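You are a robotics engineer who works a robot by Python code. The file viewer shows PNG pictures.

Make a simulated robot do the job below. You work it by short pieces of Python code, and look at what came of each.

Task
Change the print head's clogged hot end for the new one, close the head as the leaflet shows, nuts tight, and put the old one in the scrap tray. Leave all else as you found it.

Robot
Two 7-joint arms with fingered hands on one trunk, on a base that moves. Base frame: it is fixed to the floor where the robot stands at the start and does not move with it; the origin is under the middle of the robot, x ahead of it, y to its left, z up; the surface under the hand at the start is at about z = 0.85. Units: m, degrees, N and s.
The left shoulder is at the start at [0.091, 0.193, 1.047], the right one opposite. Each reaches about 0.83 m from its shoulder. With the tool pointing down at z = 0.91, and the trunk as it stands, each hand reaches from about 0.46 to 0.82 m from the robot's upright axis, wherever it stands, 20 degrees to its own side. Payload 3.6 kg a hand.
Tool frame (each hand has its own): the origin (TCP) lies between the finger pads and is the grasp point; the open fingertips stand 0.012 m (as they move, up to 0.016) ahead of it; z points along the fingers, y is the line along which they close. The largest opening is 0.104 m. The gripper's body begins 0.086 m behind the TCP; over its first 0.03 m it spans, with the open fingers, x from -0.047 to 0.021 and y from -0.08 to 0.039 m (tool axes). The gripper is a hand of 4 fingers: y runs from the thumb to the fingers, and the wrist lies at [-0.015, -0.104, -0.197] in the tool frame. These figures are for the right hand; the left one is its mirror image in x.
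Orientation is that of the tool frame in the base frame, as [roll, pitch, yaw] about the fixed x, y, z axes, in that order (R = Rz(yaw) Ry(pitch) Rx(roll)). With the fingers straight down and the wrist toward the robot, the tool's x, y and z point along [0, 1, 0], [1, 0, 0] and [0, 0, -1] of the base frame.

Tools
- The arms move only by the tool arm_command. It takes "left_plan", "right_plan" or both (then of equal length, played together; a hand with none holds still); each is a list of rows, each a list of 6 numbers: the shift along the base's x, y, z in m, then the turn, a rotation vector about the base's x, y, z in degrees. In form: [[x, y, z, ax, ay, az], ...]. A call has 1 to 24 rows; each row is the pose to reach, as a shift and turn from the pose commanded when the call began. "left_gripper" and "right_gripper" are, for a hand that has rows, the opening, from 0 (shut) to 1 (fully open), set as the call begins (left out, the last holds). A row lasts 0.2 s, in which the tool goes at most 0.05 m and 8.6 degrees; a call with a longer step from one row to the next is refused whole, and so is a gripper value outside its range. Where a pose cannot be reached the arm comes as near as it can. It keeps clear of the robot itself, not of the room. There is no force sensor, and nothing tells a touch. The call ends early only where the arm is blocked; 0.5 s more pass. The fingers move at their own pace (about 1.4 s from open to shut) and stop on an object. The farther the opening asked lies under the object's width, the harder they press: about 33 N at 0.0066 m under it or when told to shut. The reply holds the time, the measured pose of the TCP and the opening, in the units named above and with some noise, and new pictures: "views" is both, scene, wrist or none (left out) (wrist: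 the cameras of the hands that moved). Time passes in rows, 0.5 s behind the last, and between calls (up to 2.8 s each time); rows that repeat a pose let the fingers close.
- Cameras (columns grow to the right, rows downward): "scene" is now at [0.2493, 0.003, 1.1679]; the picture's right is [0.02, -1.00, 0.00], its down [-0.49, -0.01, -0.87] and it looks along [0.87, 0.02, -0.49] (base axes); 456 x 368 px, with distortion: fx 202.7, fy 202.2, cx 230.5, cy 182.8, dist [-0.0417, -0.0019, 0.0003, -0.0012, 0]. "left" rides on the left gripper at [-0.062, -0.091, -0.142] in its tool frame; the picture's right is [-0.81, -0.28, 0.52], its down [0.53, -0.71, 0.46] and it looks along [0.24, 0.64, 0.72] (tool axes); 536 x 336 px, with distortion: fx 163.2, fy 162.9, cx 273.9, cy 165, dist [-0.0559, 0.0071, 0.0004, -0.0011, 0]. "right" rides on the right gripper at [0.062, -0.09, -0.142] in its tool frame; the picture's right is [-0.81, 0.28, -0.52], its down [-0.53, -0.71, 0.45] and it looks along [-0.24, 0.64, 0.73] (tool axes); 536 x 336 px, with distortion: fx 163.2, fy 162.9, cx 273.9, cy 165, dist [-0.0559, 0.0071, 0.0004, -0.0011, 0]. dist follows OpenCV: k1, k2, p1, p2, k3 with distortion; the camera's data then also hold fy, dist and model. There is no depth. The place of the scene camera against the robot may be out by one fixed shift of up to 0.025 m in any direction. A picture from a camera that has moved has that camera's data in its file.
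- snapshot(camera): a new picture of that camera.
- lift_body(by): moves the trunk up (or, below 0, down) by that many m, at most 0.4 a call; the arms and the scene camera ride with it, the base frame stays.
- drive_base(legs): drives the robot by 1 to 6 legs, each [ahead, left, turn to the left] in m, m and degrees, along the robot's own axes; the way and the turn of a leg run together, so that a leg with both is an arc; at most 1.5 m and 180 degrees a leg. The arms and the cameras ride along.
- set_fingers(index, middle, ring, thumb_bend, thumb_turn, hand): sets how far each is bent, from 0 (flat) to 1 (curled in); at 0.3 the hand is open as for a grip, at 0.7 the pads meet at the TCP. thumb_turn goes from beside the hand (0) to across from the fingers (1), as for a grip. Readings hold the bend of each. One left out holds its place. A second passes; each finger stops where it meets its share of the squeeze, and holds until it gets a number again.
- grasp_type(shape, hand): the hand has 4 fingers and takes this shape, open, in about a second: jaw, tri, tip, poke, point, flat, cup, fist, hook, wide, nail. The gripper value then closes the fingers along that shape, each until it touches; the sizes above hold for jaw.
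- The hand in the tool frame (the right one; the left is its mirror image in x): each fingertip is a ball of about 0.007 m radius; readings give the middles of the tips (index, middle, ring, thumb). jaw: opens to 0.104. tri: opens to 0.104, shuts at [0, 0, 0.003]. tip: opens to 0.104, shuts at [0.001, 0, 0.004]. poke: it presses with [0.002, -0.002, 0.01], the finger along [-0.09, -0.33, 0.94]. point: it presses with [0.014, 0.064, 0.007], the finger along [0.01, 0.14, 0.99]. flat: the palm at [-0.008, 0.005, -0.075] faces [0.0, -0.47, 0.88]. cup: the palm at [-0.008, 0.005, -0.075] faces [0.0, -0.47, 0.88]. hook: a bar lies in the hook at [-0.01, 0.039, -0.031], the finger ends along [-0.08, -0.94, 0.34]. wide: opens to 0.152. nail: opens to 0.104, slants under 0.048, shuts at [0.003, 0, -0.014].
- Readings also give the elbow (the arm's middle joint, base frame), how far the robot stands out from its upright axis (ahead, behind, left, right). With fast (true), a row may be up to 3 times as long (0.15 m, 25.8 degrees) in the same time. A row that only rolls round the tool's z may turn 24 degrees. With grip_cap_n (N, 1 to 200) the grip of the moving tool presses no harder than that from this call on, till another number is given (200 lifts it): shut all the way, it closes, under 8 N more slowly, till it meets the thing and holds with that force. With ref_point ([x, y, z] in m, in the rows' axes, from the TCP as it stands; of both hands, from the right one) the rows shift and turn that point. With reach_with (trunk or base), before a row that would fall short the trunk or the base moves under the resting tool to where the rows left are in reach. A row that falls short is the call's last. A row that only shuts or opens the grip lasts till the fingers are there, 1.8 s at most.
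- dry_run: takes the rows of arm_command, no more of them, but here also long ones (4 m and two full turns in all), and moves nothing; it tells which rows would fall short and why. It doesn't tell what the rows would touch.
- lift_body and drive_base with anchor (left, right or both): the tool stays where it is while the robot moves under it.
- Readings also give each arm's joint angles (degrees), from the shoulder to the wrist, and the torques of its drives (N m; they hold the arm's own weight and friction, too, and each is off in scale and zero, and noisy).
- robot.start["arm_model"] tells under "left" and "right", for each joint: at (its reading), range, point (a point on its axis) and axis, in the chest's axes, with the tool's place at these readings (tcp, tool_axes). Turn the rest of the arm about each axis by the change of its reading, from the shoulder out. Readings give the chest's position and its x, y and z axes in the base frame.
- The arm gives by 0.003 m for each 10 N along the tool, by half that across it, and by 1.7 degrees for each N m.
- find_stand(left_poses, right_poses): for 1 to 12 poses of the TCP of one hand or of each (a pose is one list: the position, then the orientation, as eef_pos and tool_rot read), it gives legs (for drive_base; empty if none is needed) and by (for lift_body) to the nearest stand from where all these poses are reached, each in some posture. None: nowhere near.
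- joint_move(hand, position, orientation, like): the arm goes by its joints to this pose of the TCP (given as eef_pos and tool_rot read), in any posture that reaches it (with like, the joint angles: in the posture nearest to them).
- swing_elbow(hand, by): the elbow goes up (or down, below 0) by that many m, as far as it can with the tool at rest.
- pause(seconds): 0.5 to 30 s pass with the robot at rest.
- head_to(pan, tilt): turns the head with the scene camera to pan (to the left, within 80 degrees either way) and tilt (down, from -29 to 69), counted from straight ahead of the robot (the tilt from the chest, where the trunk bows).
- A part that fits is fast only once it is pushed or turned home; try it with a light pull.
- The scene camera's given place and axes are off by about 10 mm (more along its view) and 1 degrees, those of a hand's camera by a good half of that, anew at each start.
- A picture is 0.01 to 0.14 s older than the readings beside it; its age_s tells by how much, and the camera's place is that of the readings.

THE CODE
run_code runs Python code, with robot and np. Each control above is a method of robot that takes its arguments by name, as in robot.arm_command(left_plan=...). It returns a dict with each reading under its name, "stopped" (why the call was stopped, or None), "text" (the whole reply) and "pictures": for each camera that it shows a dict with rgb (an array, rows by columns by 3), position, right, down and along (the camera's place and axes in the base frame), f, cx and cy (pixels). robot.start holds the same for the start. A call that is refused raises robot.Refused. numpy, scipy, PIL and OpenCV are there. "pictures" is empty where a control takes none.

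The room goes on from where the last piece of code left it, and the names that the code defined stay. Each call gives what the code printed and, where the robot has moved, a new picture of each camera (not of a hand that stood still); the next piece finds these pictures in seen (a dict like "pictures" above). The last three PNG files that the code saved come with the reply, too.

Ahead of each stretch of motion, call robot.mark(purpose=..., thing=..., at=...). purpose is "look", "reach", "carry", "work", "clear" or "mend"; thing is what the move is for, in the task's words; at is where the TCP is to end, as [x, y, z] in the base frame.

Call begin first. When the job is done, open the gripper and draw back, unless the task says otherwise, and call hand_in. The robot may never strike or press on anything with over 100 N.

Request:
begin()

```text
The code runs in /workdir/runs/start0.
clock: 0.0
left_eef_pos: [0.4654, 0.2622, 1.0586]
left_tool_rot: [-179.9, -0.1, 89.9]
left_grip_width: 0.1036
left_shape: jaw
left_bend: [0.3, 0.3, 0.3, 0.3, 0.97]
left_fingertips: [[-0.006, 0.0583, 0.0033], [0.0108, 0.0582, 0.0034], [0.0273, 0.0607, -0.0004], [-0.0002, -0.0591, 0.0024]]
left_joint angles: [115.6, 57.9, -30.9, 119.7, 77.0, -115.2, 46.5]
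left_joint torques: [11.49, 0.64, 4.87, -1.43, -0.29, 0.46, 0.12]
left_elbow: [0.268, 0.4468, 1.0402]
right_eef_pos: [0.5293, -0.1455, 1.1066]
right_tool_rot: [179.9, 0.0, 89.9]
right_grip_width: 0.1035
right_shape: jaw
right_bend: [0.3, 0.3, 0.3, 0.3, 0.97]
right_fingertips: [[0.0062, 0.0585, 0.0023], [-0.0111, 0.0593, 0.004], [-0.0282, 0.0596, -0.0005], [-0.0004, -0.0589, 0.0027]]
right_joint angles: [134.8, 36.4, -50.9, 102.2, -108.9, 114.5, -126.1]
right_joint torques: [17.27, -0.95, 6.68, -0.27, -0.34, -0.57, 0.15]
right_elbow: [0.3497, -0.3594, 1.1102]
trunk travel left (down, up): [-0.275, 0.261]
robot x, y, heading: [0.0034, 0.0, 0.1]
stands out: [0.606, 0.288, 0.528, 0.437]
chest position: [0.0742, 0.0003, 1.0584]
chest axes: [[0.8142, 0.0, -0.5806], [0.0, 1.0, 0.0], [0.5806, 0.0, 0.8142]]
head pan, tilt: [1.4, 29.4]
at 0 s; pictures: scene, right, left
```

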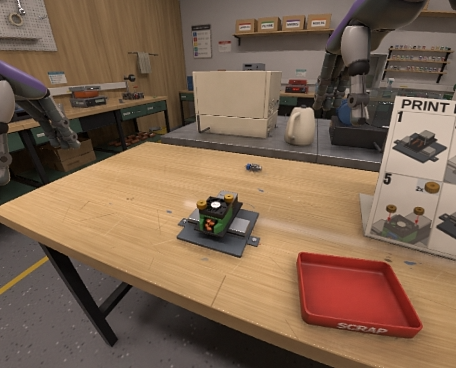

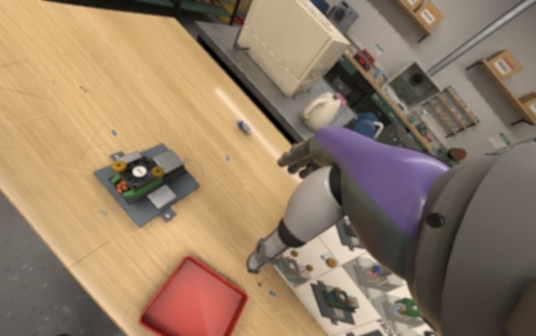

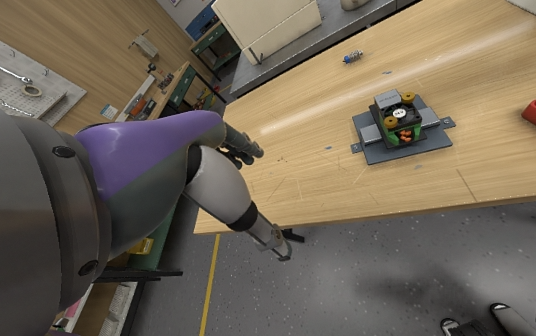

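```python
from PIL import Image
import cv2, os, json
print(robot.start.keys())
print(robot.start['arm_model'])
for k,v in robot.start['pictures'].items():
    print(k, {a:(b if a!='rgb' else b.shape) for a,b in v.items()})
def up(pic, box=None, s=4, name='a.png'):
    im = pic['rgb'] if isinstance(pic, dict) else pic
    im = np.asarray(im).astype(np.uint8)
    if box is not None:
        x0,y0,x1,y1 = box
        im = im[y0:y1, x0:x1]
    im = cv2.resize(im, None, fx=s, fy=s, interpolation=cv2.INTER_CUBIC)
    Image.fromarray(im).save(name)
    return im
P = robot.start['pictures']
up(P['scene'], (160,140,290,270), 7, 'a.png')
up(P['left'], (330,30,470,180), 7, 'b.png')
up(P['right'], (80,100,420,336), 3, 'c.png')
print(os.getcwd())
```

```text
dict_keys(['stopped', 'text', 'clock', 'left_eef_pos', 'left_tool_rot', 'left_grip_width', 'left_shape', 'left_bend', 'left_fingertips', 'left_joint angles', 'left_joint torques', 'left_elbow', 'right_eef_pos', 'right_tool_rot', 'right_grip_width', 'right_shape', 'right_bend', 'right_fingertips', 'right_joint angles', 'right_joint torques', 'right_elbow', 'trunk travel left (down, up)', 'robot x, y, heading', 'stands out', 'chest position', 'chest axes', 'head pan, tilt', 'pictures', 'arm_model'])
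{'left': {'at': [115.59, 57.92, -30.9, 119.68, 76.97, -115.17, 46.5], 'range': [[-66.0, 170.0], [-23.0, 147.0], [-147.0, 147.0], [2.0, 144.0], [-164.0, 164.0], [-115.0, 115.0], [-172.0, 172.0]], 'point': [[0.02, 0.1246, 0.0], [0.02, 0.1926, 0.0], [0.0648, 0.2719, 0.0215], [0.1701, 0.449, 0.0996], [0.1624, 0.406, 0.1859], [0.1197, 0.2775, 0.3273], [0.1722, 0.2775, 0.3107]], 'axis': [[0.0, -1.0, 0.0], [-0.4319, 0.0, 0.9019], [-0.479, -0.8473, -0.2294], [0.8775, -0.4557, -0.1492], [0.2181, 0.6565, -0.7221], [-0.2182, -0.6884, -0.6917], [-0.9537, 0.0, 0.3008]], 'slides': [False, False, False, False, False, False, False], 'tcp': [0.3193, 0.2625, 0.2273], 'tool_axes': [[0.0, 1.0, 0.0], [0.8142, 0.0, 0.5806], [0.5806, 0.0, -0.8142]]}, 'right': {'at': [134.78, 36.4, -50.88, 102.18, -108.85, 114.53, -126.05], 'range': [[-66.0, 170.0], [-23.0, 147.0], [-147.0, 147.0], [2.0, 144.0], [-164.0, 164.0], [-115.0, 115.0], [-172.0, 172.0]], 'point': [[0.02, -0.1246, 0.0], [0.02, -0.1926, 0.0], [0.0735, -0.2482, 0.0531], [0.1948, -0.3595, 0.1994], [0.1887, -0.3048, 0.2788], [0.1426, -0.1607, 0.4032], [0.1951, -0.1607, 0.3867]], 'axis': [[0.0, -1.0, 0.0], [0.7043, 0.0, -0.7099], [0.5714, -0.5934, 0.5669], [-0.8122, -0.5078, 0.2871], [-0.2355, 0.7356, 0.6351], [-0.2426, 0.5883, -0.7714], [0.9539, 0.0001, -0.3]], 'slides': [False, False, False, False, False, False, False], 'tcp': [0.3422, -0.1457, 0.3034], 'tool_axes': [[-0.0001, 1.0, -0.0003], [0.8137, 0.0003, 0.5813], [0.5813, -0.0001, -0.8137]]}}
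scene {'position': array([0.2493, 0.003 , 1.1679]), 'right': array([ 0.0241, -0.9997,  0.    ]), 'down': array([-0.4905, -0.0118, -0.8714]), 'along': array([ 0.8711,  0.021 , -0.4906]), 'f': 202.7, 'cx': 230.5, 'cy': 182.8, 'fy': 202.2, 'dist': array([-0.0417, -0.0019,  0.0003, -0.0012,  0.    ]), 'model': 'radial', 'age_s': 0.031, 'rgb': (368, 456, 3)}
right {'position': array([ 0.4387, -0.0818,  1.2493]), 'right': array([ 0.2753, -0.8091,  0.5192]), 'down': array([-0.7117, -0.5346, -0.4558]), 'along': array([ 0.6463, -0.2441, -0.7231]), 'f': 163.2, 'cx': 273.9, 'cy': 165.0, 'fy': 162.9, 'dist': array([-0.0559,  0.0071,  0.0004, -0.0011,  0.    ]), 'model': 'radial', 'age_s': 0.05, 'rgb': (336, 536, 3)}
left {'position': array([0.3761, 0.2003, 1.2008]), 'right': array([-0.2751, -0.8108, -0.5166]), 'down': array([-0.7136,  0.5323, -0.4555]), 'along': array([ 0.6443,  0.2433, -0.7251]), 'f': 163.2, 'cx': 273.9, 'cy': 165.0, 'fy': 162.9, 'dist': array([-0.0559,  0.0071,  0.0004, -0.0011,  0.    ]), 'model': 'radial', 'age_s': 0.034, 'rgb': (336, 536, 3)}
/workdir/runs/start0
at 0 s; pictures: a.png, b.png, c.png
```

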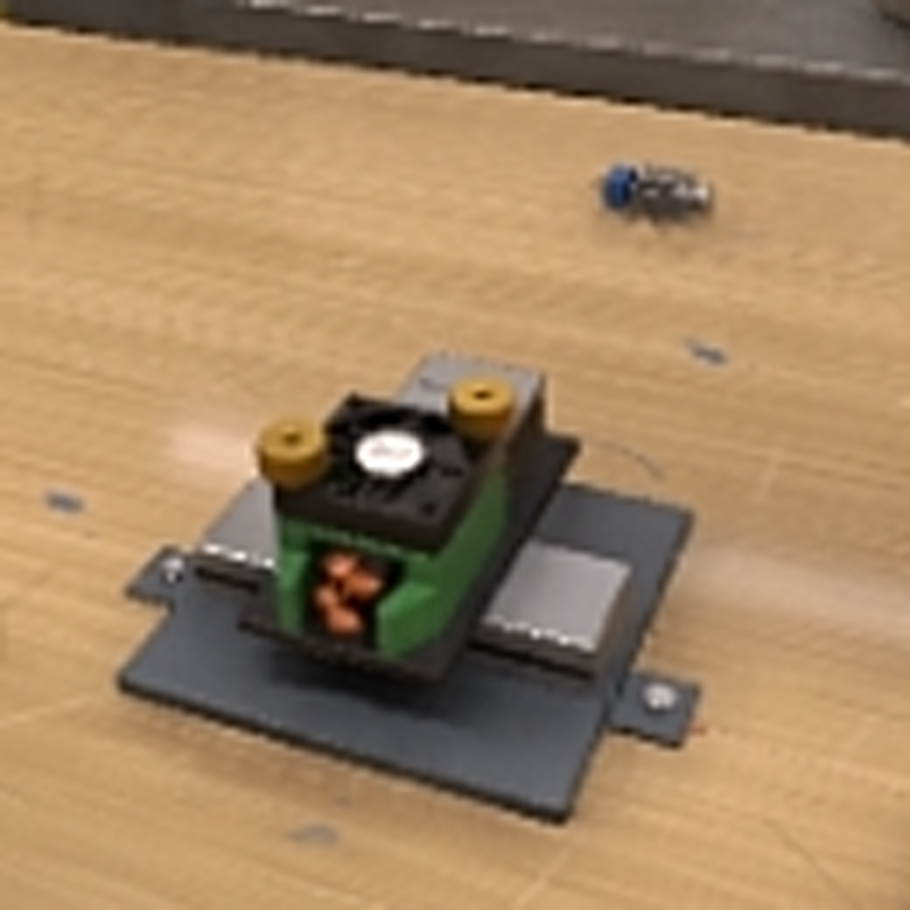

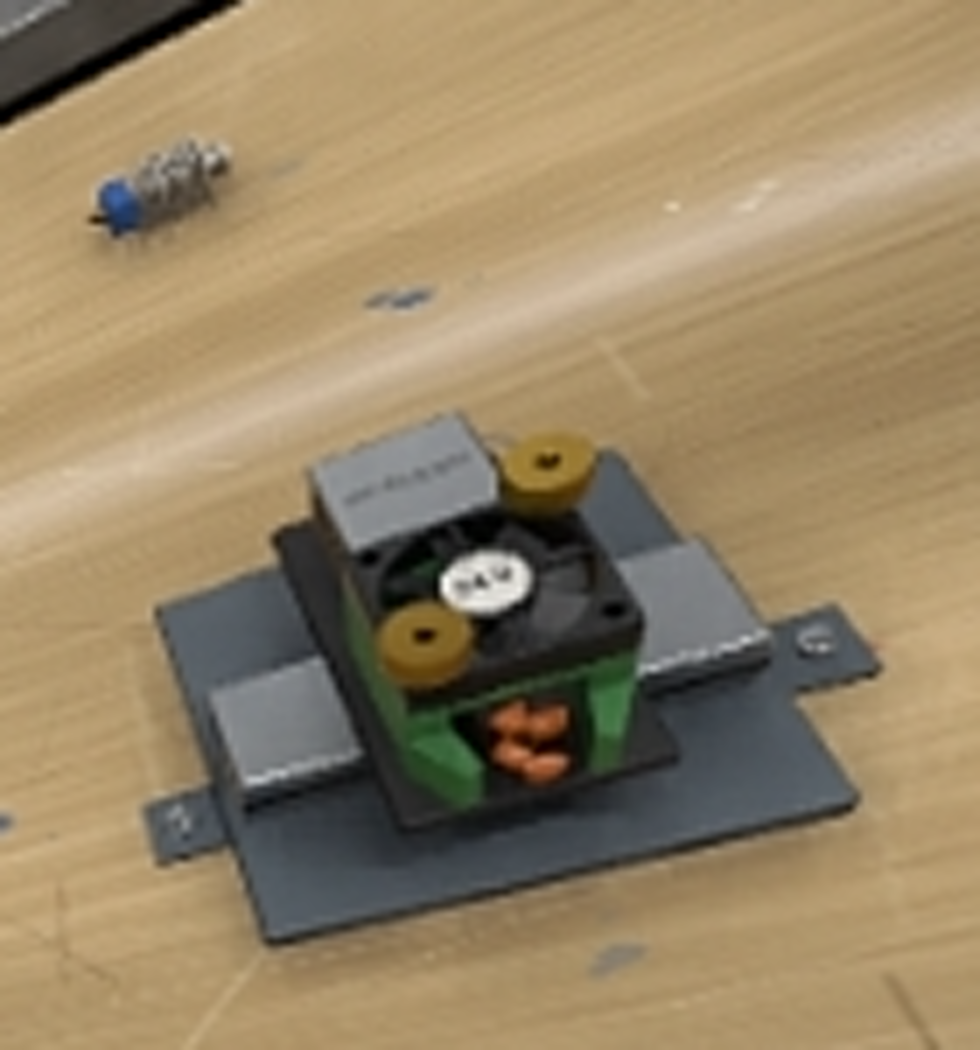

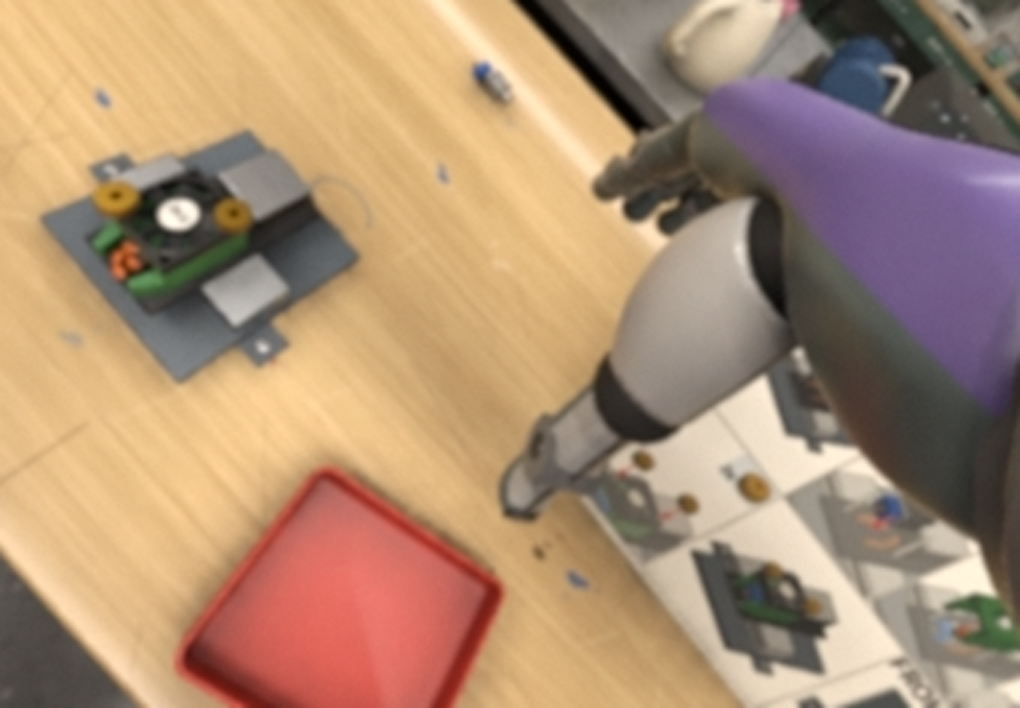

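```python
robot.mark(purpose="look", thing="leaflet", at=[0.5293,-0.1455,1.1066])
r = robot.head_to(pan=-45, tilt=22)
print(r['text'])
S1 = r['pictures']['scene']
up(S1, None, 3, 'a.png')
```

```text
clock: 1.5
left_eef_pos: [0.4654, 0.2622, 1.0586]
left_tool_rot: [-179.9, -0.1, 89.9]
left_grip_width: 0.1036
left_shape: jaw
left_bend: [0.3, 0.3, 0.3, 0.3, 0.97]
left_fingertips: [[-0.006, 0.0583, 0.0033], [0.0108, 0.0582, 0.0034], [0.0273, 0.0607, -0.0004], [-0.0002, -0.0591, 0.0024]]
left_joint angles: [115.6, 57.9, -30.9, 119.7, 77.0, -115.2, 46.5]
left_joint torques: [11.75, 0.38, 5.09, -1.11, -0.3, 0.48, 0.13]
left_elbow: [0.268, 0.4468, 1.0402]
right_eef_pos: [0.5293, -0.1455, 1.1066]
right_tool_rot: [179.9, 0.0, 89.9]
right_grip_width: 0.1035
right_shape: jaw
right_bend: [0.3, 0.3, 0.3, 0.3, 0.97]
right_fingertips: [[0.0062, 0.0585, 0.0023], [-0.0111, 0.0593, 0.004], [-0.0282, 0.0596, -0.0005], [-0.0004, -0.0589, 0.0027]]
right_joint angles: [134.8, 36.4, -50.9, 102.2, -108.9, 114.5, -126.1]
right_joint torques: [17.03, -1.05, 6.76, -0.4, -0.33, -0.59, 0.15]
right_elbow: [0.3497, -0.3594, 1.1102]
trunk travel left (down, up): [-0.275, 0.261]
robot x, y, heading: [0.0034, 0.0, 0.1]
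stands out: [0.606, 0.288, 0.528, 0.437]
chest position: [0.0742, 0.0003, 1.0584]
chest axes: [[0.8142, 0.0, -0.5806], [0.0, 1.0, 0.0], [0.5806, 0.0, 0.8142]]
head pan, tilt: [-44.9, 22.1]
at 2 s; pictures: scene, a.png
```

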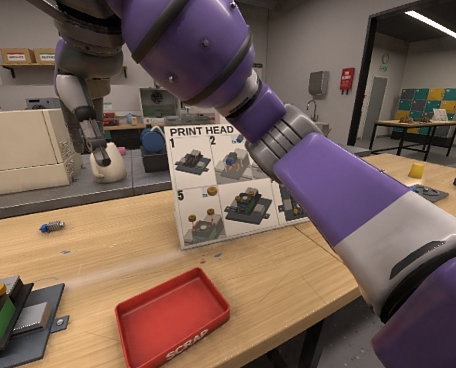

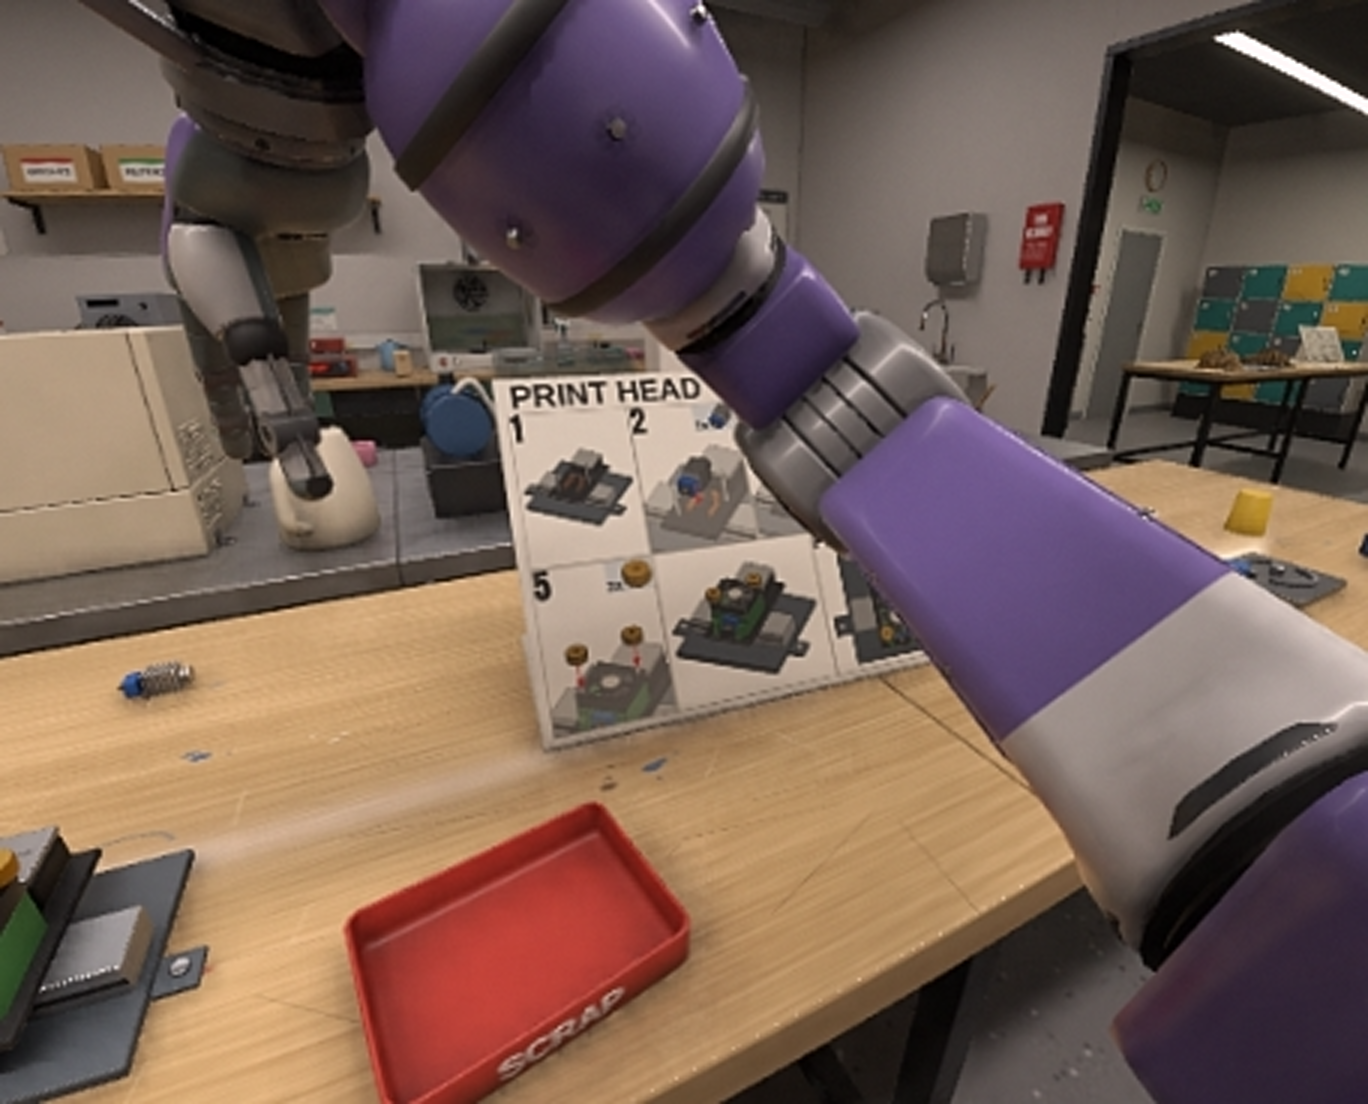

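```python
from scipy.spatial.transform import Rotation as Rot
from scipy.optimize import least_squares
np.set_printoptions(precision=4, suppress=True)
def Kd(c):
    K=np.array([[c['f'],0,c['cx']],[0,c.get('fy',c['f']),c['cy']],[0,0,1.]])
    return K, np.array(c['dist'],float)
def Rc(c):
    M=np.stack([c['right'],c['down'],c['along']],1)
    U,_,Vt=np.linalg.svd(M); return U@Vt
def ray(c,uv):
    K,d=Kd(c)
    p=cv2.undistortPointsIter(np.array([[uv]],float),K,d,None,None,(cv2.TERM_CRITERIA_COUNT|cv2.TERM_CRITERIA_EPS,100,1e-9))[0,0]
    v=Rc(c)@np.array([p[0],p[1],1.]); return np.array(c['position']), v/np.linalg.norm(v)
def proj(c,X):
    K,d=Kd(c); X=np.atleast_2d(np.array(X,float))
    Y=(X-c['position'])@Rc(c)
    p,_=cv2.projectPoints(Y,np.zeros(3),np.zeros(3),K,d)
    return p[:,0,:]
def onz(c,uv,z):
    o,v=ray(c,uv); return o+v*(z-o[2])/v[2]
def tri(obs):
    A=np.zeros((3,3)); b=np.zeros(3); rs=[ray(c,uv) for c,uv in obs]
    for o,v in rs:
        M=np.eye(3)-np.outer(v,v); A+=M; b+=M@o
    X=np.linalg.solve(A,b)
    return X,[round(float(np.linalg.norm(np.cross(X-o,v))),4) for o,v in rs]
S0,L0,R0=P['scene'],P['left'],P['right']
fs=lambda x,y:(160+(x+.5)/7-.5,140+(y+.5)/7-.5)
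fl=lambda x,y:(330+(x+.5)/7-.5,30+(y+.5)/7-.5)
fr=lambda x,y:(80+(x+.5)/3-.5,100+(y+.5)/3-.5)
pts={'nutA':[(291,438),(425,635),(115,195)],'nutB':[(482,394),(547,460),(233,213)],'fan':[(388,453),(486,581),(178,215)],
'screwL':[(172,570),(181,820),(112,168)],'screwR':[(659,695),(815,642),(262,347)],
'plateFL':[(118,682),(267,940),(42,218)],'plateFR':[(567,815),(858,797),(180,378)],'plateBR':[(692,513),(612,450),(357,257)],
'blue':[(620,186),(118,207),(484,72)]}
for k,(a,b,c) in pts.items():
    print(k,tri([(S0,fs(*a)),(L0,fl(*b)),(R0,fr(*c))]), tri([(L0,fl(*b)),(R0,fr(*c))]))
up(S1,(160,115,320,255),7,'a.png')
up(R0,(260,200,420,336),7,'b.png')
```

```text
nutA (array([0.5377, 0.0629, 0.9539]), [0.0101, 0.0087, 0.0126]) (array([0.5395, 0.0637, 0.9394]), [0.0079, 0.0079])
nutB (array([0.5598, 0.0141, 0.9545]), [0.0092, 0.0083, 0.0127]) (array([0.5625, 0.0127, 0.9409]), [0.0082, 0.0082])
fan (array([0.5483, 0.0386, 0.9426]), [0.0097, 0.0085, 0.0131]) (array([0.5506, 0.0379, 0.9278]), [0.0084, 0.0084])
screwL (array([0.5757, 0.1121, 0.8782]), [0.0099, 0.0094, 0.0133]) (array([0.5786, 0.1152, 0.8616]), [0.009, 0.009])
screwR (array([ 0.5203, -0.0338,  0.8836]), [0.0105, 0.01, 0.0137]) (array([ 0.5216, -0.0376,  0.8635]), [0.0086, 0.0086])
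plateFL (array([0.529 , 0.1163, 0.8766]), [0.0103, 0.0093, 0.0135]) (array([0.5305, 0.1192, 0.8579]), [0.0085, 0.0085])
plateFR (array([ 0.4839, -0.0081,  0.88  ]), [0.0096, 0.0085, 0.0109]) (array([ 0.4832, -0.0103,  0.8623]), [0.0062, 0.0062])
plateBR (array([ 0.6037, -0.0506,  0.8825]), [0.0087, 0.0086, 0.0129]) (array([ 0.608 , -0.0542,  0.8663]), [0.0087, 0.0087])
blue (array([ 0.8556, -0.0431,  0.8811]), [0.0086, 0.0076, 0.0148]) (array([ 0.8684, -0.0476,  0.866 ]), [0.01, 0.01])
at 2 s; pictures: a.png, b.png
```

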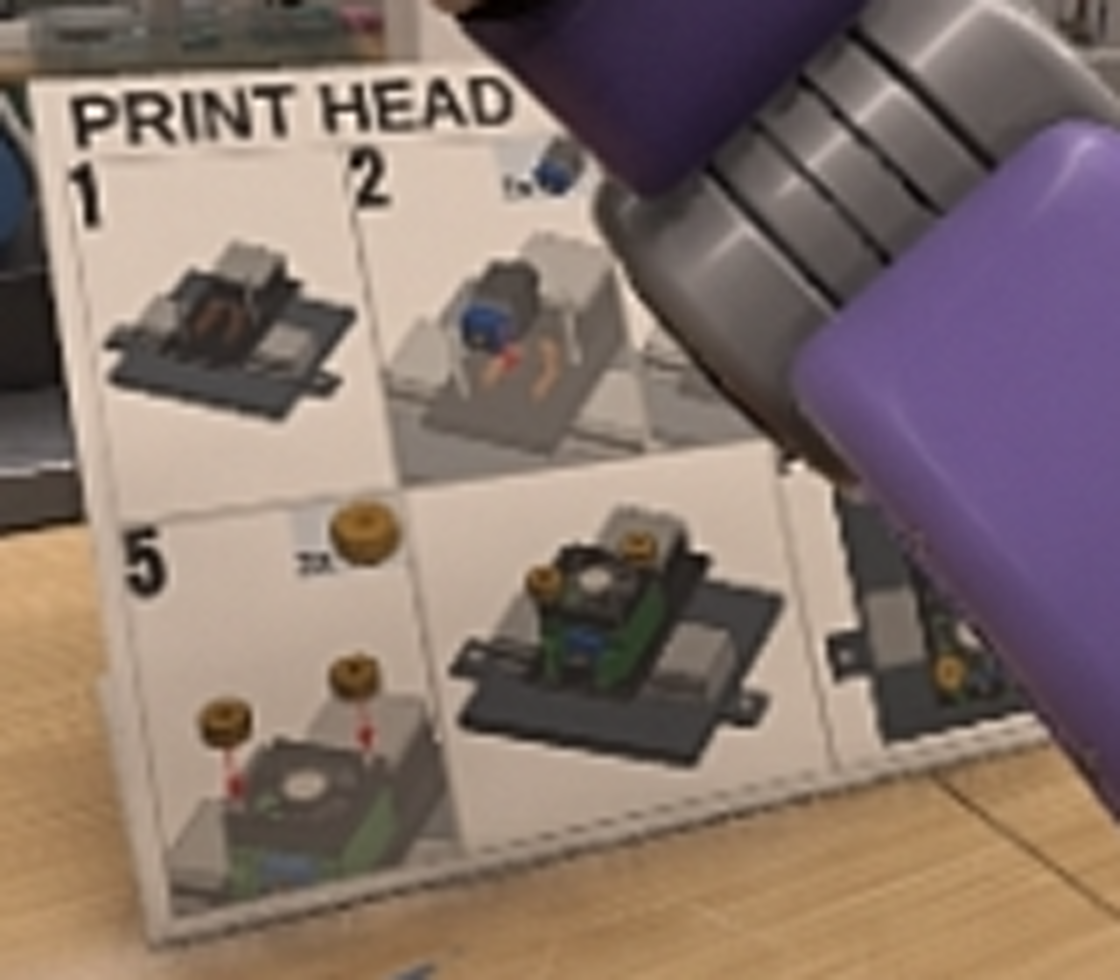

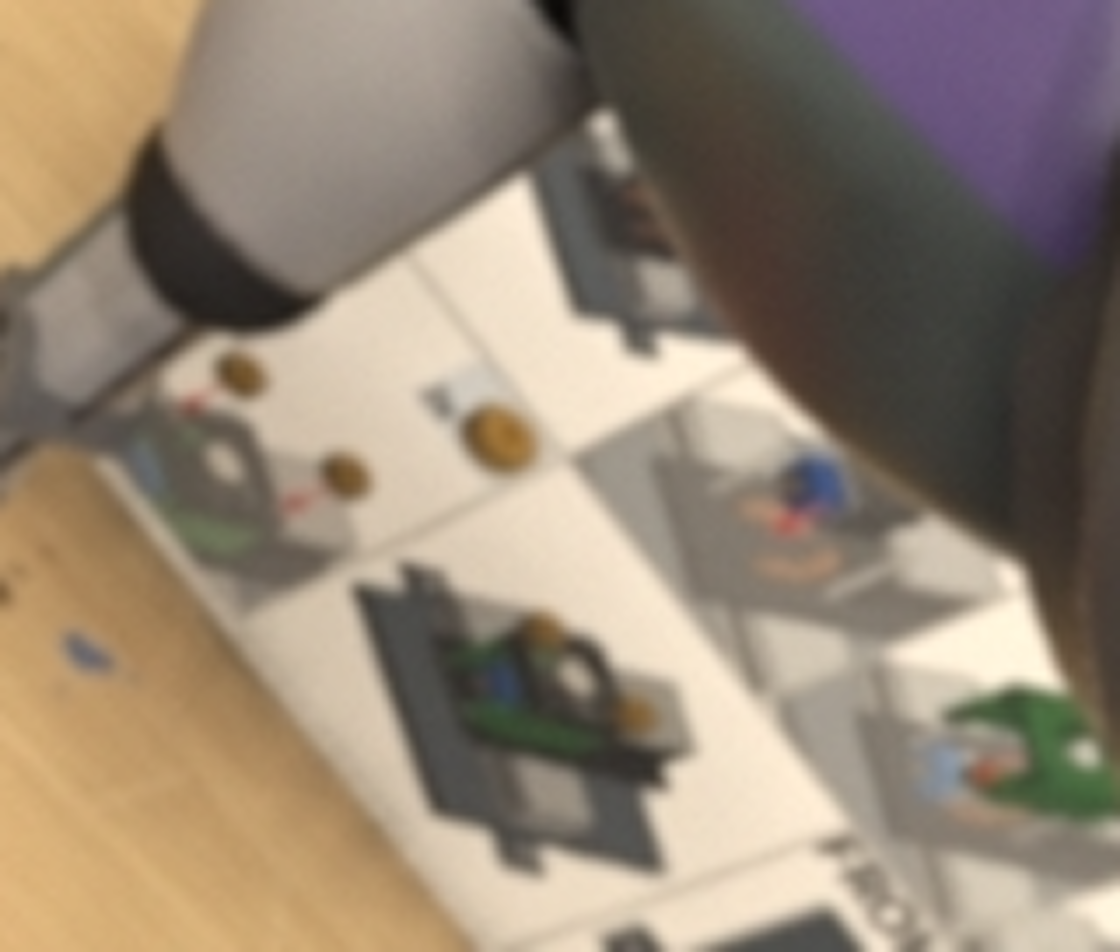

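```python
AM=robot.start['arm_model']
def fk(hand,q,chest_p,chest_R,full=False):
    m=AM[hand]; R=np.eye(3); t=np.zeros(3); pts=[]
    for i in range(7):
        a=np.array(m['axis'][i]); a/=np.linalg.norm(a); p=np.array(m['point'][i])
        pts.append(chest_p+chest_R@(R@p+t))
        Ri=Rot.from_rotvec(a*np.radians(q[i]-m['at'][i])).as_matrix()
        t=t+R@(p-Ri@p); R=R@Ri
    tcp=R@np.array(m['tcp'])+t; TA=R@np.array(m['tool_axes']).T
    out=(chest_p+chest_R@tcp, chest_R@TA)
    return out+(np.array(pts),) if full else out
def chest(r): return np.array(r['chest position']), np.array(r['chest axes']).T
def RT(rpy): return Rot.from_euler('xyz',rpy,degrees=True).as_matrix()
def Rdown(yaw): return RT([180,0,yaw])
cp,cR=chest(robot.start)
for h in ['left','right']:
    print(fk(h,robot.start[h+'_joint angles'],cp,cR,True))
def ik(hand,p,R,q0,cp,cR,w=0.002):
    lo,hi=np.array(AM[hand]['range']).T
    def f(q):
        a,B=fk(hand,q,cp,cR)
        return np.r_[(a-p)*10,Rot.from_matrix(B@R.T).as_rotvec()*2,w*np.radians(q-q0)]
    s=least_squares(f,np.clip(q0,lo+.1,hi-.1),bounds=(lo,hi),x_scale=50)
    e=f(s.x); return s.x,np.linalg.norm(e[:3])/10,np.degrees(np.linalg.norm(e[3:6])/2)
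for h in ['left','right']:
  for p in [np.array([0.54,0.063,0.935]),np.array([0.562,0.013,0.935])]:
    q0=np.array(robot.start[h+'_joint angles'])
    qs,_,_=ik(h,p,Rdown(90),q0,cp,cR)
    print(h,p)
    for sg in [1,-1]:
        q=qs.copy()
        for y in range(0,200,20):
            q,e1,e2=ik(h,p,Rdown(90+sg*y),q,cp,cR)
            print('  ',90+sg*y,q.round(0),round(e1,4),round(e2,1), fk(h,q,cp,cR,True)[2][3].round(2))
            if e1>0.003 or e2>1: break
```

```text
(array([0.466 , 0.2626, 1.0581]), array([[ 0.0007,  1.    , -0.0004],
       [ 1.    , -0.0007,  0.0003],
       [ 0.0003, -0.0004, -1.    ]]), array([[0.0905, 0.1249, 1.0468],
       [0.0905, 0.1929, 1.0468],
       [0.1395, 0.2722, 1.0383],
       [0.2706, 0.4492, 1.0408],
       [0.3144, 0.4062, 1.1155],
       [0.3616, 0.2777, 1.2554],
       [0.3947, 0.2776, 1.2114]]))
(array([ 0.5291, -0.1454,  1.1069]), array([[-0.0008,  1.    ,  0.0021],
       [ 1.    ,  0.0009, -0.0009],
       [-0.001 ,  0.0021, -1.    ]]), array([[ 0.0905, -0.1243,  1.0468],
       [ 0.0905, -0.1923,  1.0468],
       [ 0.1649, -0.2479,  1.059 ],
       [ 0.3486, -0.3592,  1.1077],
       [ 0.3897, -0.3045,  1.1759],
       [ 0.4243, -0.1603,  1.3039],
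       [ 0.4575, -0.1603,  1.26  ]]))
left [0.54  0.063 0.935]
   90 [ 110.   28.  -55.  115.   49. -109.   65.] 0.0 0.0 [0.37 0.32 0.99]
   110 [ 120.   26.  -67.  111.   53. -115.   88.] 0.0 0.0 [0.38 0.31 1.03]
   130 [ 134.   23.  -84.  105.   66. -115.  113.] 0.0 0.0 [0.39 0.29 1.09]
   150 [ 142.   17.  -95.   95.   79. -115.  132.] 0.0 0.0 [0.39 0.26 1.13]
   170 [ 147.   11. -104.   84.   93. -115.  147.] 0.0 0.0 [0.38 0.22 1.16]
   190 [ 150.    5. -112.   73.  107. -115.  159.] 0.0 0.0 [0.38 0.19 1.17]
   210 [ 152.    0. -121.   61.  122. -115.  169.] 0.0 0.0 [0.38 0.17 1.17]
   230 [ 157.   -9. -147.   51.  151. -111.  172.] 0.0004 0.2 [0.36 0.13 1.18]
   250 [ 152.   -6. -147.   41.  155. -115.  172.] 0.0178 14.3 [0.38 0.15 1.16]
   90 [ 110.   28.  -55.  115.   49. -109.   65.] 0.0 0.0 [0.37 0.32 0.99]
   70 [108.  33. -51. 114.  57. -98.  45.] 0.0 0.0 [0.36 0.34 0.98]
   50 [106.  35. -47. 110.  67. -90.  22.] 0.0 0.0 [0.35 0.35 0.97]
   30 [105.  33. -44. 103.  79. -89.  -1.] 0.0 0.0 [0.35 0.35 0.97]
   10 [105.  30. -43.  93.  89. -93. -24.] 0.0 0.0 [0.36 0.33 0.97]
   -10 [ 108.   25.  -43.   82.   96. -101.  -45.] 0.0 0.0 [0.37 0.31 0.98]
   -30 [ 111.   19.  -44.   70.  100. -111.  -65.] 0.0 0.0 [0.39 0.28 0.99]
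   -50 [ 120.   17.  -60.   59.  110. -115.  -87.] 0.0 0.0 [0.4  0.26 1.03]
   -70 [ 134.   13.  -90.   49.  129. -115. -113.] 0.0 0.0 [0.4  0.23 1.09]
   -90 [ 147.    2. -126.   43.  151. -115. -144.] 0.0 0.0 [0.39 0.18 1.14]
left [0.562 0.013 0.935]
   90 [ 113.   20.  -59.  105.   46. -108.   65.] 0.0 0.0 [0.39 0.27 1.  ]
   110 [ 120.   16.  -67.  101.   48. -115.   86.] 0.0 0.0 [0.4  0.25 1.03]
   130 [ 132.   13.  -83.   93.   62. -115.  110.] 0.0 0.0 [0.4  0.23 1.09]
   150 [ 140.    7.  -94.   82.   77. -115.  128.] 0.0 0.0 [0.39 0.2  1.13]
   170 [ 145.   -0. -104.   69.   92. -115.  142.] 0.0 0.0 [0.39 0.16 1.15]
   190 [ 149.   -8. -116.   54.  109. -115.  151.] 0.0 0.0 [0.38 0.13 1.16]
   210 [ 151.  -18. -143.   37.  139. -115.  155.] 0.0 0.0 [0.36 0.08 1.15]
   230 [ 151.  -17. -147.   36.  151. -115.  172.] 0.0075 3.1 [0.37 0.09 1.15]
   90 [ 113.   20.  -59.  105.   46. -108.   65.] 0.0 0.0 [0.39 0.27 1.  ]
   70 [111.  24. -56. 106.  54. -97.  46.] 0.0 0.0 [0.38 0.3  0.99]
   50 [109.  26. -52. 102.  64. -89.  24.] 0.0 0.0 [0.37 0.31 0.98]
   30 [108.  25. -49.  95.  75. -87.  -0.] 0.0 0.0 [0.37 0.31 0.98]
   10 [109.  22. -47.  85.  85. -91. -24.] 0.0 0.0 [0.38 0.29 0.98]
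   -10 [111.  17. -46.  73.  93. -98. -47.] 0.0 0.0 [0.39 0.26 0.99]
   -30 [ 116.   11.  -47.   59.   96. -108.  -68.] 0.0 0.0 [0.4  0.23 1.01]
   -50 [ 124.    5.  -60.   42.  105. -115.  -92.] 0.0 0.0 [0.4  0.2  1.05]
   -70 [ 142.   -7. -132.   23.  164. -115. -130.] 0.0013 0.4 [0.39 0.13 1.11]
   -90 [ 146.  -10. -140.   30.  164. -115. -149.] 0.0087 3.3 [0.38 0.12 1.13]
right [0.54  0.063 0.935]
   90 [ 121.   10.  -69.  100. -130.  106. -103.] 0.0 0.0 [ 0.4  -0.22  1.03]
   110 [ 119.   16.  -67.  103. -125.   94. -122.] 0.0 0.0 [ 0.4  -0.25  1.02]
   130 [ 117.   19.  -64.  101. -117.   85. -145.] 0.0 0.0 [ 0.39 -0.27  1.01]
   150 [ 115.   19.  -60.   95. -106.   81. -170.] 0.0 0.0 [ 0.39 -0.27  1.01]
   170 [ 135.   26.  -88.  101.  -90.   57. -172.] 0.0205 12.6 [ 0.38 -0.3   1.1 ]
   90 [ 121.   10.  -69.  100. -130.  106. -103.] 0.0 0.0 [ 0.4  -0.22  1.03]
   70 [ 124.    5.  -73.   94. -129.  115.  -85.] 0.0 0.0 [ 0.4  -0.19  1.05]
   50 [ 135.    0.  -85.   85. -114.  115.  -64.] 0.0 0.0 [ 0.4  -0.16  1.1 ]
   30 [142.  -6. -95.  72. -99. 115. -48.] 0.0 0.0 [ 0.39 -0.13  1.13]
   10 [ 147.  -14. -106.   57.  -83.  115.  -37.] 0.0 0.0 [ 0.37 -0.09  1.15]
   -10 [ 150.  -23. -125.   40.  -59.  115.  -31.] 0.0006 0.2 [ 0.35 -0.05  1.15]
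   -30 [ 151.  -23. -133.   37.  -43.  115.  -16.] 0.0094 3.6 [ 0.35 -0.05  1.15]
right [0.562 0.013 0.935]
   90 [ 120.   18.  -67.  102. -129.  103. -109.] 0.0 0.0 [ 0.39 -0.26  1.03]
   110 [ 118.   23.  -64.  103. -123.   92. -129.] 0.0 0.0 [ 0.39 -0.29  1.02]
   130 [ 115.   25.  -61.  100. -114.   83. -152.] 0.0 0.0 [ 0.38 -0.3   1.01]
   150 [ 131.   31.  -82.   96.  -90.   64. -172.] 0.0032 1.9 [ 0.37 -0.33  1.08]
   90 [ 120.   18.  -67.  102. -129.  103. -109.] 0.0 0.0 [ 0.39 -0.26  1.03]
   70 [ 121.   12.  -69.   97. -132.  115.  -92.] 0.0 0.0 [ 0.4  -0.23  1.03]
   50 [ 132.    8.  -83.   89. -118.  115.  -69.] 0.0 0.0 [ 0.4  -0.21  1.09]
   30 [ 140.    2.  -94.   77. -103.  115.  -52.] 0.0 0.0 [ 0.39 -0.17  1.12]
   10 [ 145.   -5. -104.   63.  -87.  115.  -39.] 0.0 0.0 [ 0.38 -0.14  1.14]
   -10 [ 149.  -14. -120.   47.  -68.  115.  -31.] 0.0 0.0 [ 0.37 -0.09  1.15]
   -30 [ 151.  -23. -147.   33.  -37.  115.  -26.] 0.0033 1.4 [ 0.36 -0.06  1.14]
at 2 s; pictures: none, as the robot has not moved
```

```python
print({a:b for a,b in S1.items() if a!='rgb'})
for n,uv in [('BL',(182,249.5)),('B2',(305,222)),('trayFL',(115,308)),('trayFR',(198,267)),('trayNR',(229,308))]:
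    print(n,onz(S1,uv,0.868))
print(tri([(S1,(164.5,126.5)),(S0,(396,96))]))
print(tri([(S1,(182,249.5)),(S0,(364,237))]))
for n,uv in [('e1',(0,207)),('e2',(143,141)),('e3',(375,172)),('e4',(340,363))]:
    print(n,onz(S0,uv,0.868))
```

```text
{'position': array([ 0.2157, -0.0918,  1.1842]), 'right': array([-0.7064, -0.7079,  0.    ]), 'down': array([-0.2663,  0.2657, -0.9265]), 'along': array([ 0.6559, -0.6545, -0.3762]), 'f': 202.7, 'cx': 230.5, 'cy': 182.8, 'fy': 202.2, 'dist': array([-0.0417, -0.0019,  0.0003, -0.0012,  0.    ]), 'model': 'radial', 'age_s': 0.033}
BL [ 0.5567 -0.2749  0.868 ]
B2 [ 0.4097 -0.5826  0.868 ]
trayFL [ 0.5099 -0.1145  0.868 ]
trayFR [ 0.4877 -0.269   0.868 ]
trayNR [ 0.3783 -0.2507  0.868 ]
(array([ 0.7383, -0.3614,  1.1226]), [0.0015, 0.0015])
(array([ 0.584 , -0.2895,  0.8431]), [0.0002, 0.0002])
e1 [0.6379 0.6168 0.868 ]
e2 [1.1845 0.4484 0.868 ]
e3 [ 0.8695 -0.4778  0.868 ]
e4 [ 0.346  -0.1257  0.868 ]
at 2 s; pictures: none, as the robot has not moved
```

```python
def toolpose(r,h): return np.array(r[h+'_eef_pos']), RT(r[h+'_tool_rot'])
MOUNT={}
for h,c in [('left',L0),('right',R0)]:
    p,R=toolpose(robot.start,h)
    MOUNT[h]=(R.T@(c['position']-p), R.T@Rc(c)); print(MOUNT[h])
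def camat(h,p,R,mount=None):
    t,M=(mount or MOUNT)[h]; C=R@M
    c=dict(L0); c.update(position=p+R@t,right=C[:,0],down=C[:,1],along=C[:,2]); c.pop('rgb'); return c
BL=np.array([0.584,-0.29,0.845]); u=np.array([-0.43,-0.90,0])*0.45; v=np.array([0.154,-0.071,0.275])*0.9
G=np.array([BL+a*u+b*v for a in np.linspace(0.5,1,5) for b in np.linspace(0.05,1,5)])
mask=np.zeros((336,536),np.uint8)
cv2.fillPoly(mask,[np.array([(275,158),(315,125),(380,132),(450,160),(536,138),(536,336),(450,336),(400,278),(345,218),(300,248),(255,277),(243,262),(280,222),(298,180)])],1)
q0=np.array(robot.start['right_joint angles']); p0,Rr0=toolpose(robot.start,'right')
res=[]
rng=np.random.default_rng(0)
for i in range(40000):
    p=np.array([rng.uniform(0.3,0.56),rng.uniform(-0.5,-0.22),rng.uniform(0.98,1.3)])
    rv=rng.uniform(-1,1,3)*np.array([60,60,80]); R=Rot.from_rotvec(np.radians(rv)).as_matrix()@Rr0
    c=camat('right',p,R)
    if ((G-c['position'])@c['along']).min()<0.08: continue
    uv=proj(c,G)
    if uv.min()<4 or uv[:,0].max()>531 or uv[:,1].max()>331: continue
    if mask[uv[:,1].astype(int),uv[:,0].astype(int)].any(): continue
    n=np.cross(u,v); n/=np.linalg.norm(n); d=abs((p-BL)@n)
    if d<0.14: continue
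    area=cv2.contourArea(cv2.convexHull(uv.astype(np.float32)))
    res.append((np.sqrt(area)-0.8*np.linalg.norm(rv)-100*np.linalg.norm(p-p0),np.sqrt(area),p,rv,R))
res.sort(key=lambda x:-x[0])
k=0
for s,a,p,rv,R in res[:150]:
    q,e1,e2=ik('right',p,R,q0,cp,cR)
    if e1<0.002 and e2<0.5:
        print(round(s),round(a),p.round(2),rv.round(0),q.round(0),fk('right',q,cp,cR,True)[2][3].round(2)); k+=1
        if k>14: break
```

```text
(array([-0.0618, -0.0894, -0.1422]), array([[-0.8122,  0.5303,  0.2432],
       [-0.2728, -0.7137,  0.6451],
       [ 0.5156,  0.4576,  0.7243]]))
(array([ 0.0635, -0.0905, -0.1429]), array([[-0.8086, -0.5358, -0.2429],
       [ 0.2776, -0.7116,  0.6455],
       [-0.5187,  0.4545,  0.7241]]))
42 131 [ 0.48 -0.49  1.2 ] [-44. -26. -42.] [ 143.   70.  -66.  114. -161.  114. -151.] [ 0.21 -0.48  1.1 ]
38 124 [ 0.48 -0.49  1.22] [-42. -23. -39.] [ 148.   67.  -65.  108. -156.  114. -156.] [ 0.22 -0.47  1.11]
37 112 [ 0.47 -0.47  1.23] [-40. -19. -19.] [ 150.   68.  -57.  107. -140.  111. -171.] [ 0.21 -0.47  1.12]
37 112 [ 0.45 -0.4   1.18] [-54. -23.  -6.] [ 142.   72.  -58.  131. -140.  112. -170.] [ 0.2  -0.48  1.1 ]
37 110 [ 0.51 -0.49  1.16] [-45.  -3. -17.] [ 151.   66.  -75.   99. -139.  108. -172.] [ 0.22 -0.47  1.12]
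36 116 [ 0.45 -0.46  1.18] [-56. -14. -10.] [ 167.   76.  -87.  123. -137.  107. -172.] [ 0.17 -0.49  1.12]
36 122 [ 0.36 -0.47  1.2 ] [-47. -36. -12.] [ 146.  102.  -50.  139. -126.   90. -167.] [ 0.04 -0.5   1.05]
35 114 [ 0.5  -0.46  1.19] [-46. -19. -29.] [ 145.   65.  -67.  110. -153.  112. -159.] [ 0.23 -0.46  1.11]
35 113 [ 0.45 -0.46  1.12] [-48. -21. -21.] [ 131.   82.  -59.  131. -148.  107. -155.] [ 0.16 -0.5   1.07]
35 117 [ 0.45 -0.48  1.14] [-47. -23. -30.] [ 133.   79.  -60.  128. -153.  111. -151.] [ 0.17 -0.49  1.07]
34 103 [ 0.42 -0.48  1.17] [-35. -15. -15.] [ 139.   82.  -48.  117. -126.  109. -168.] [ 0.15 -0.5   1.08]
34 143 [ 0.33 -0.5   1.1 ] [-30. -18. -78.] [  55.  126.    1.  131. -113.  115.  -83.] [ 0.06 -0.45  1.23]
32 114 [ 0.48 -0.48  1.17] [-51. -10. -28.] [ 149.   68.  -75.  110. -151.  115. -164.] [ 0.22 -0.47  1.11]
32 106 [ 0.44 -0.33  1.2 ] [-60. -21.  12.] [ 170.   66.  -79.  133. -121.  110. -172.] [ 0.2  -0.47  1.16]
31 102 [ 0.51 -0.36  1.24] [-54. -16.  -6.] [ 160.   53.  -75.  108. -138.  115. -172.] [ 0.26 -0.42  1.17]
at 2 s; pictures: none, as the robot has not moved
```

```python
def segdist(a,b,c,d):
    s=np.linspace(0,1,25)[:,None]; A=a+(b-a)*s; C=c+(d-c)*s
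    return np.sqrt(((A[:,None]-C[None])**2).sum(-1)).min()
cam=S1['position']
G2=np.array([BL+a*u+b*v for a in [0.5,0.75,1] for b in [0,0.5,1]])
def clear(q):
    p,R,J=fk('right',q,cp,cR,True)
    caps=[(J[1],J[3],0.055),(J[3],J[5],0.045),(J[5],p,0.06)]
    return np.array([min(segdist(cam,g,a,b)-r for a,b,r in caps) for g in G2])
print(clear(q0).round(2))
for p,yaw in [([0.53,-0.2,1.25],90),([0.53,-0.25,1.28],90),([0.5,-0.25,1.3],70),([0.5,-0.24,0.95],90),([0.55,-0.22,0.93],110),([0.25,-0.5,1.05],20),([0.2,-0.5,1.0],10),([0.6,-0.2,1.2],90),([0.7,-0.2,1.0],90)]:
    q,e1,e2=ik('right',np.array(p),Rdown(yaw),q0,cp,cR)
    print(p,yaw,q.round(0),round(e1,4),fk('right',q,cp,cR,True)[2][3].round(2),clear(q).round(2))
print(robot.dry_run(right_plan=[[0,-0.08,0.16,0,0,0]])['text'])
```

```text
[ 0.03  0.02 -0.02 -0.   -0.03 -0.04 -0.03 -0.05 -0.02]
[0.53, -0.2, 1.25] 90 [ 160.   33.  -61.   71. -102.  115. -145.] 0.0 [ 0.31 -0.34  1.21] [ 0.06  0.06  0.06  0.04  0.03  0.02  0.02  0.01 -0.  ]
[0.53, -0.25, 1.28] 90 [ 165.   34.  -64.   59. -103.  115. -157.] 0.0 [ 0.29 -0.34  1.23] [0.07 0.07 0.07 0.05 0.04 0.04 0.03 0.02 0.02]
[0.5, -0.25, 1.3] 70 [ 170.   38.  -71.   70. -102.  115. -136.] 0.0185 [ 0.27 -0.36  1.24] [0.08 0.09 0.09 0.06 0.06 0.06 0.04 0.04 0.04]
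[0.5, -0.24, 0.95] 90 [ 112.   66.  -53.  125. -111.   92. -127.] 0.0 [ 0.24 -0.47  1.03] [ 0.05 -0.01 -0.03  0.03 -0.03 -0.02  0.   -0.04  0.  ]
[0.55, -0.22, 0.93] 110 [ 108.   60.  -52.  112. -107.   81. -153.] 0.0 [ 0.26 -0.45  1.01] [ 0.04 -0.02 -0.01  0.01 -0.04  0.01 -0.02 -0.01  0.03]
[0.25, -0.5, 1.05] 20 [ 117.  117.  -38.  129.  -97.  115. -107.] 0.0 [-0.03 -0.48  1.09] [0.14 0.15 0.16 0.1  0.11 0.13 0.05 0.05 0.09]
[0.2, -0.5, 1.0] 10 [ 127.  127.  -52.  139. -100.  115. -100.] 0.0 [-0.08 -0.45  1.06] [0.14 0.15 0.16 0.12 0.14 0.15 0.07 0.1  0.12]
[0.6, -0.2, 1.2] 90 [ 149.   29.  -55.   66. -114.  110. -151.] 0.0 [ 0.35 -0.32  1.17] [ 0.03  0.02  0.01  0.01 -0.01 -0.03 -0.02 -0.03 -0.04]
[0.7, -0.2, 1.0] 90 [ 126.   32.  -59.   69. -121.   87. -150.] 0.0 [ 0.37 -0.34  1.06] [-0.   -0.03 -0.   -0.04 -0.03  0.03 -0.04 -0.01  0.03]
every row is in reach
right fingertips at the last pose, as now bent (base frame): [[0.588, -0.22, 1.264], [0.589, -0.237, 1.263], [0.589, -0.254, 1.267], [0.471, -0.226, 1.265]]
at 2 s; pictures: scene
```

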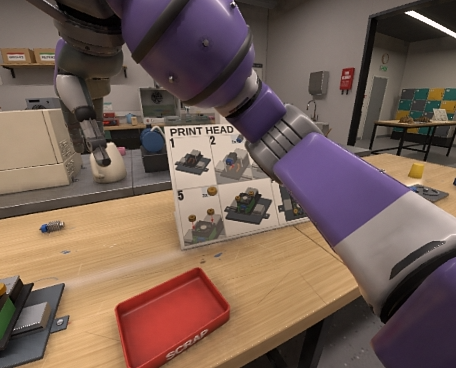

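```python
LAST=r
CMD={h:toolpose(robot.start,h) for h in ['left','right']}
CMD['left']=(CMD['left'][0],Rdown(90)); CMD['right']=(CMD['right'][0],Rdown(90))
LOG=[]   # (camera, picture, reading)
def brief(r,h='left'):
    print('t',r['clock'],'stopped',r['stopped'],h,r[h+'_eef_pos'],r[h+'_tool_rot'],'w',r[h+'_grip_width'],'bend',r[h+'_bend'])
    print('  q',r[h+'_joint angles'],'tau',r[h+'_joint torques'])
    print('  tips',r[h+'_fingertips'],'chest',r['chest position'],'base',r['robot x, y, heading'])
def rows_to(h,way,step=0.04,astep=7.5,hold=0):
    """way: list of (pos,R); straight pieces, rows relative to the commanded pose"""
    p0,R0_=CMD[h]; rows=[]; pa,Ra=p0,R0_
    for w in way:
        pb,Rb=np.array(w[0],float),w[1]; st=w[2] if len(w)>2 else step
        rv=Rot.from_matrix(Rb@Ra.T).as_rotvec()
        n=max(1,int(np.ceil(max(np.linalg.norm(pb-pa)/st,np.degrees(np.linalg.norm(rv))/astep)-1e-6)))
        for i in range(1,n+1):
            p=pa+(pb-pa)*i/n; R=Rot.from_rotvec(rv*i/n).as_matrix()@Ra
            rows.append([float(x) for x in np.r_[p-p0,np.degrees(Rot.from_matrix(R@R0_.T).as_rotvec())]])
        pa,Ra=pb,Rb
    rows+= [rows[-1]]*hold
    return rows,(pa,Ra)
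def go(h,way,grip=None,step=0.04,astep=7.5,hold=0,views='both',quiet=False,**kw):
    global LAST
    rows,end=rows_to(h,way,step,astep,hold)
    a={h+'_plan':rows,'views':views}; a.update(kw)
    if grip is not None: a[h+'_gripper']=float(grip)
    r=robot.arm_command(**a); LAST=r
    CMD[h]=end
    if r['stopped']: print('STOPPED',r['stopped'])
    for k,pic in r['pictures'].items(): LOG.append((k,pic,r))
    if not quiet: brief(r,h)
    return r
for k in P: LOG.append((k,P[k],robot.start))
LOG.append(('scene',S1,r))
robot.mark(purpose="look", thing="leaflet", at=[0.53,-0.235,1.277])
r=go('right',[([0.53,-0.235,1.277],Rdown(90))],step=0.045)
S2=r['pictures']['scene']; print(r['right_elbow'])
up(S2,(160,110,360,260),6,'a.png')
```

```text
t 3.1 stopped None right [0.5313, -0.2356, 1.2762] [-180.0, 0.0, 90.0] w 0.1035 bend [0.3, 0.3, 0.3, 0.3, 0.97]
  q [164.9, 33.0, -63.9, 61.3, -102.0, 114.8, -153.9] tau [14.9, -3.36, 4.81, 0.77, -0.23, -0.83, 0.21]
  tips [[0.0062, 0.0585, 0.0023], [-0.0111, 0.0593, 0.004], [-0.0282, 0.0596, -0.0005], [-0.0004, -0.0589, 0.0027]] chest [0.0744, 0.0002, 1.058] base [0.0034, 0.0, 0.1]
[0.2961, -0.3393, 1.2336]
at 3 s; pictures: scene, right, a.png
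```

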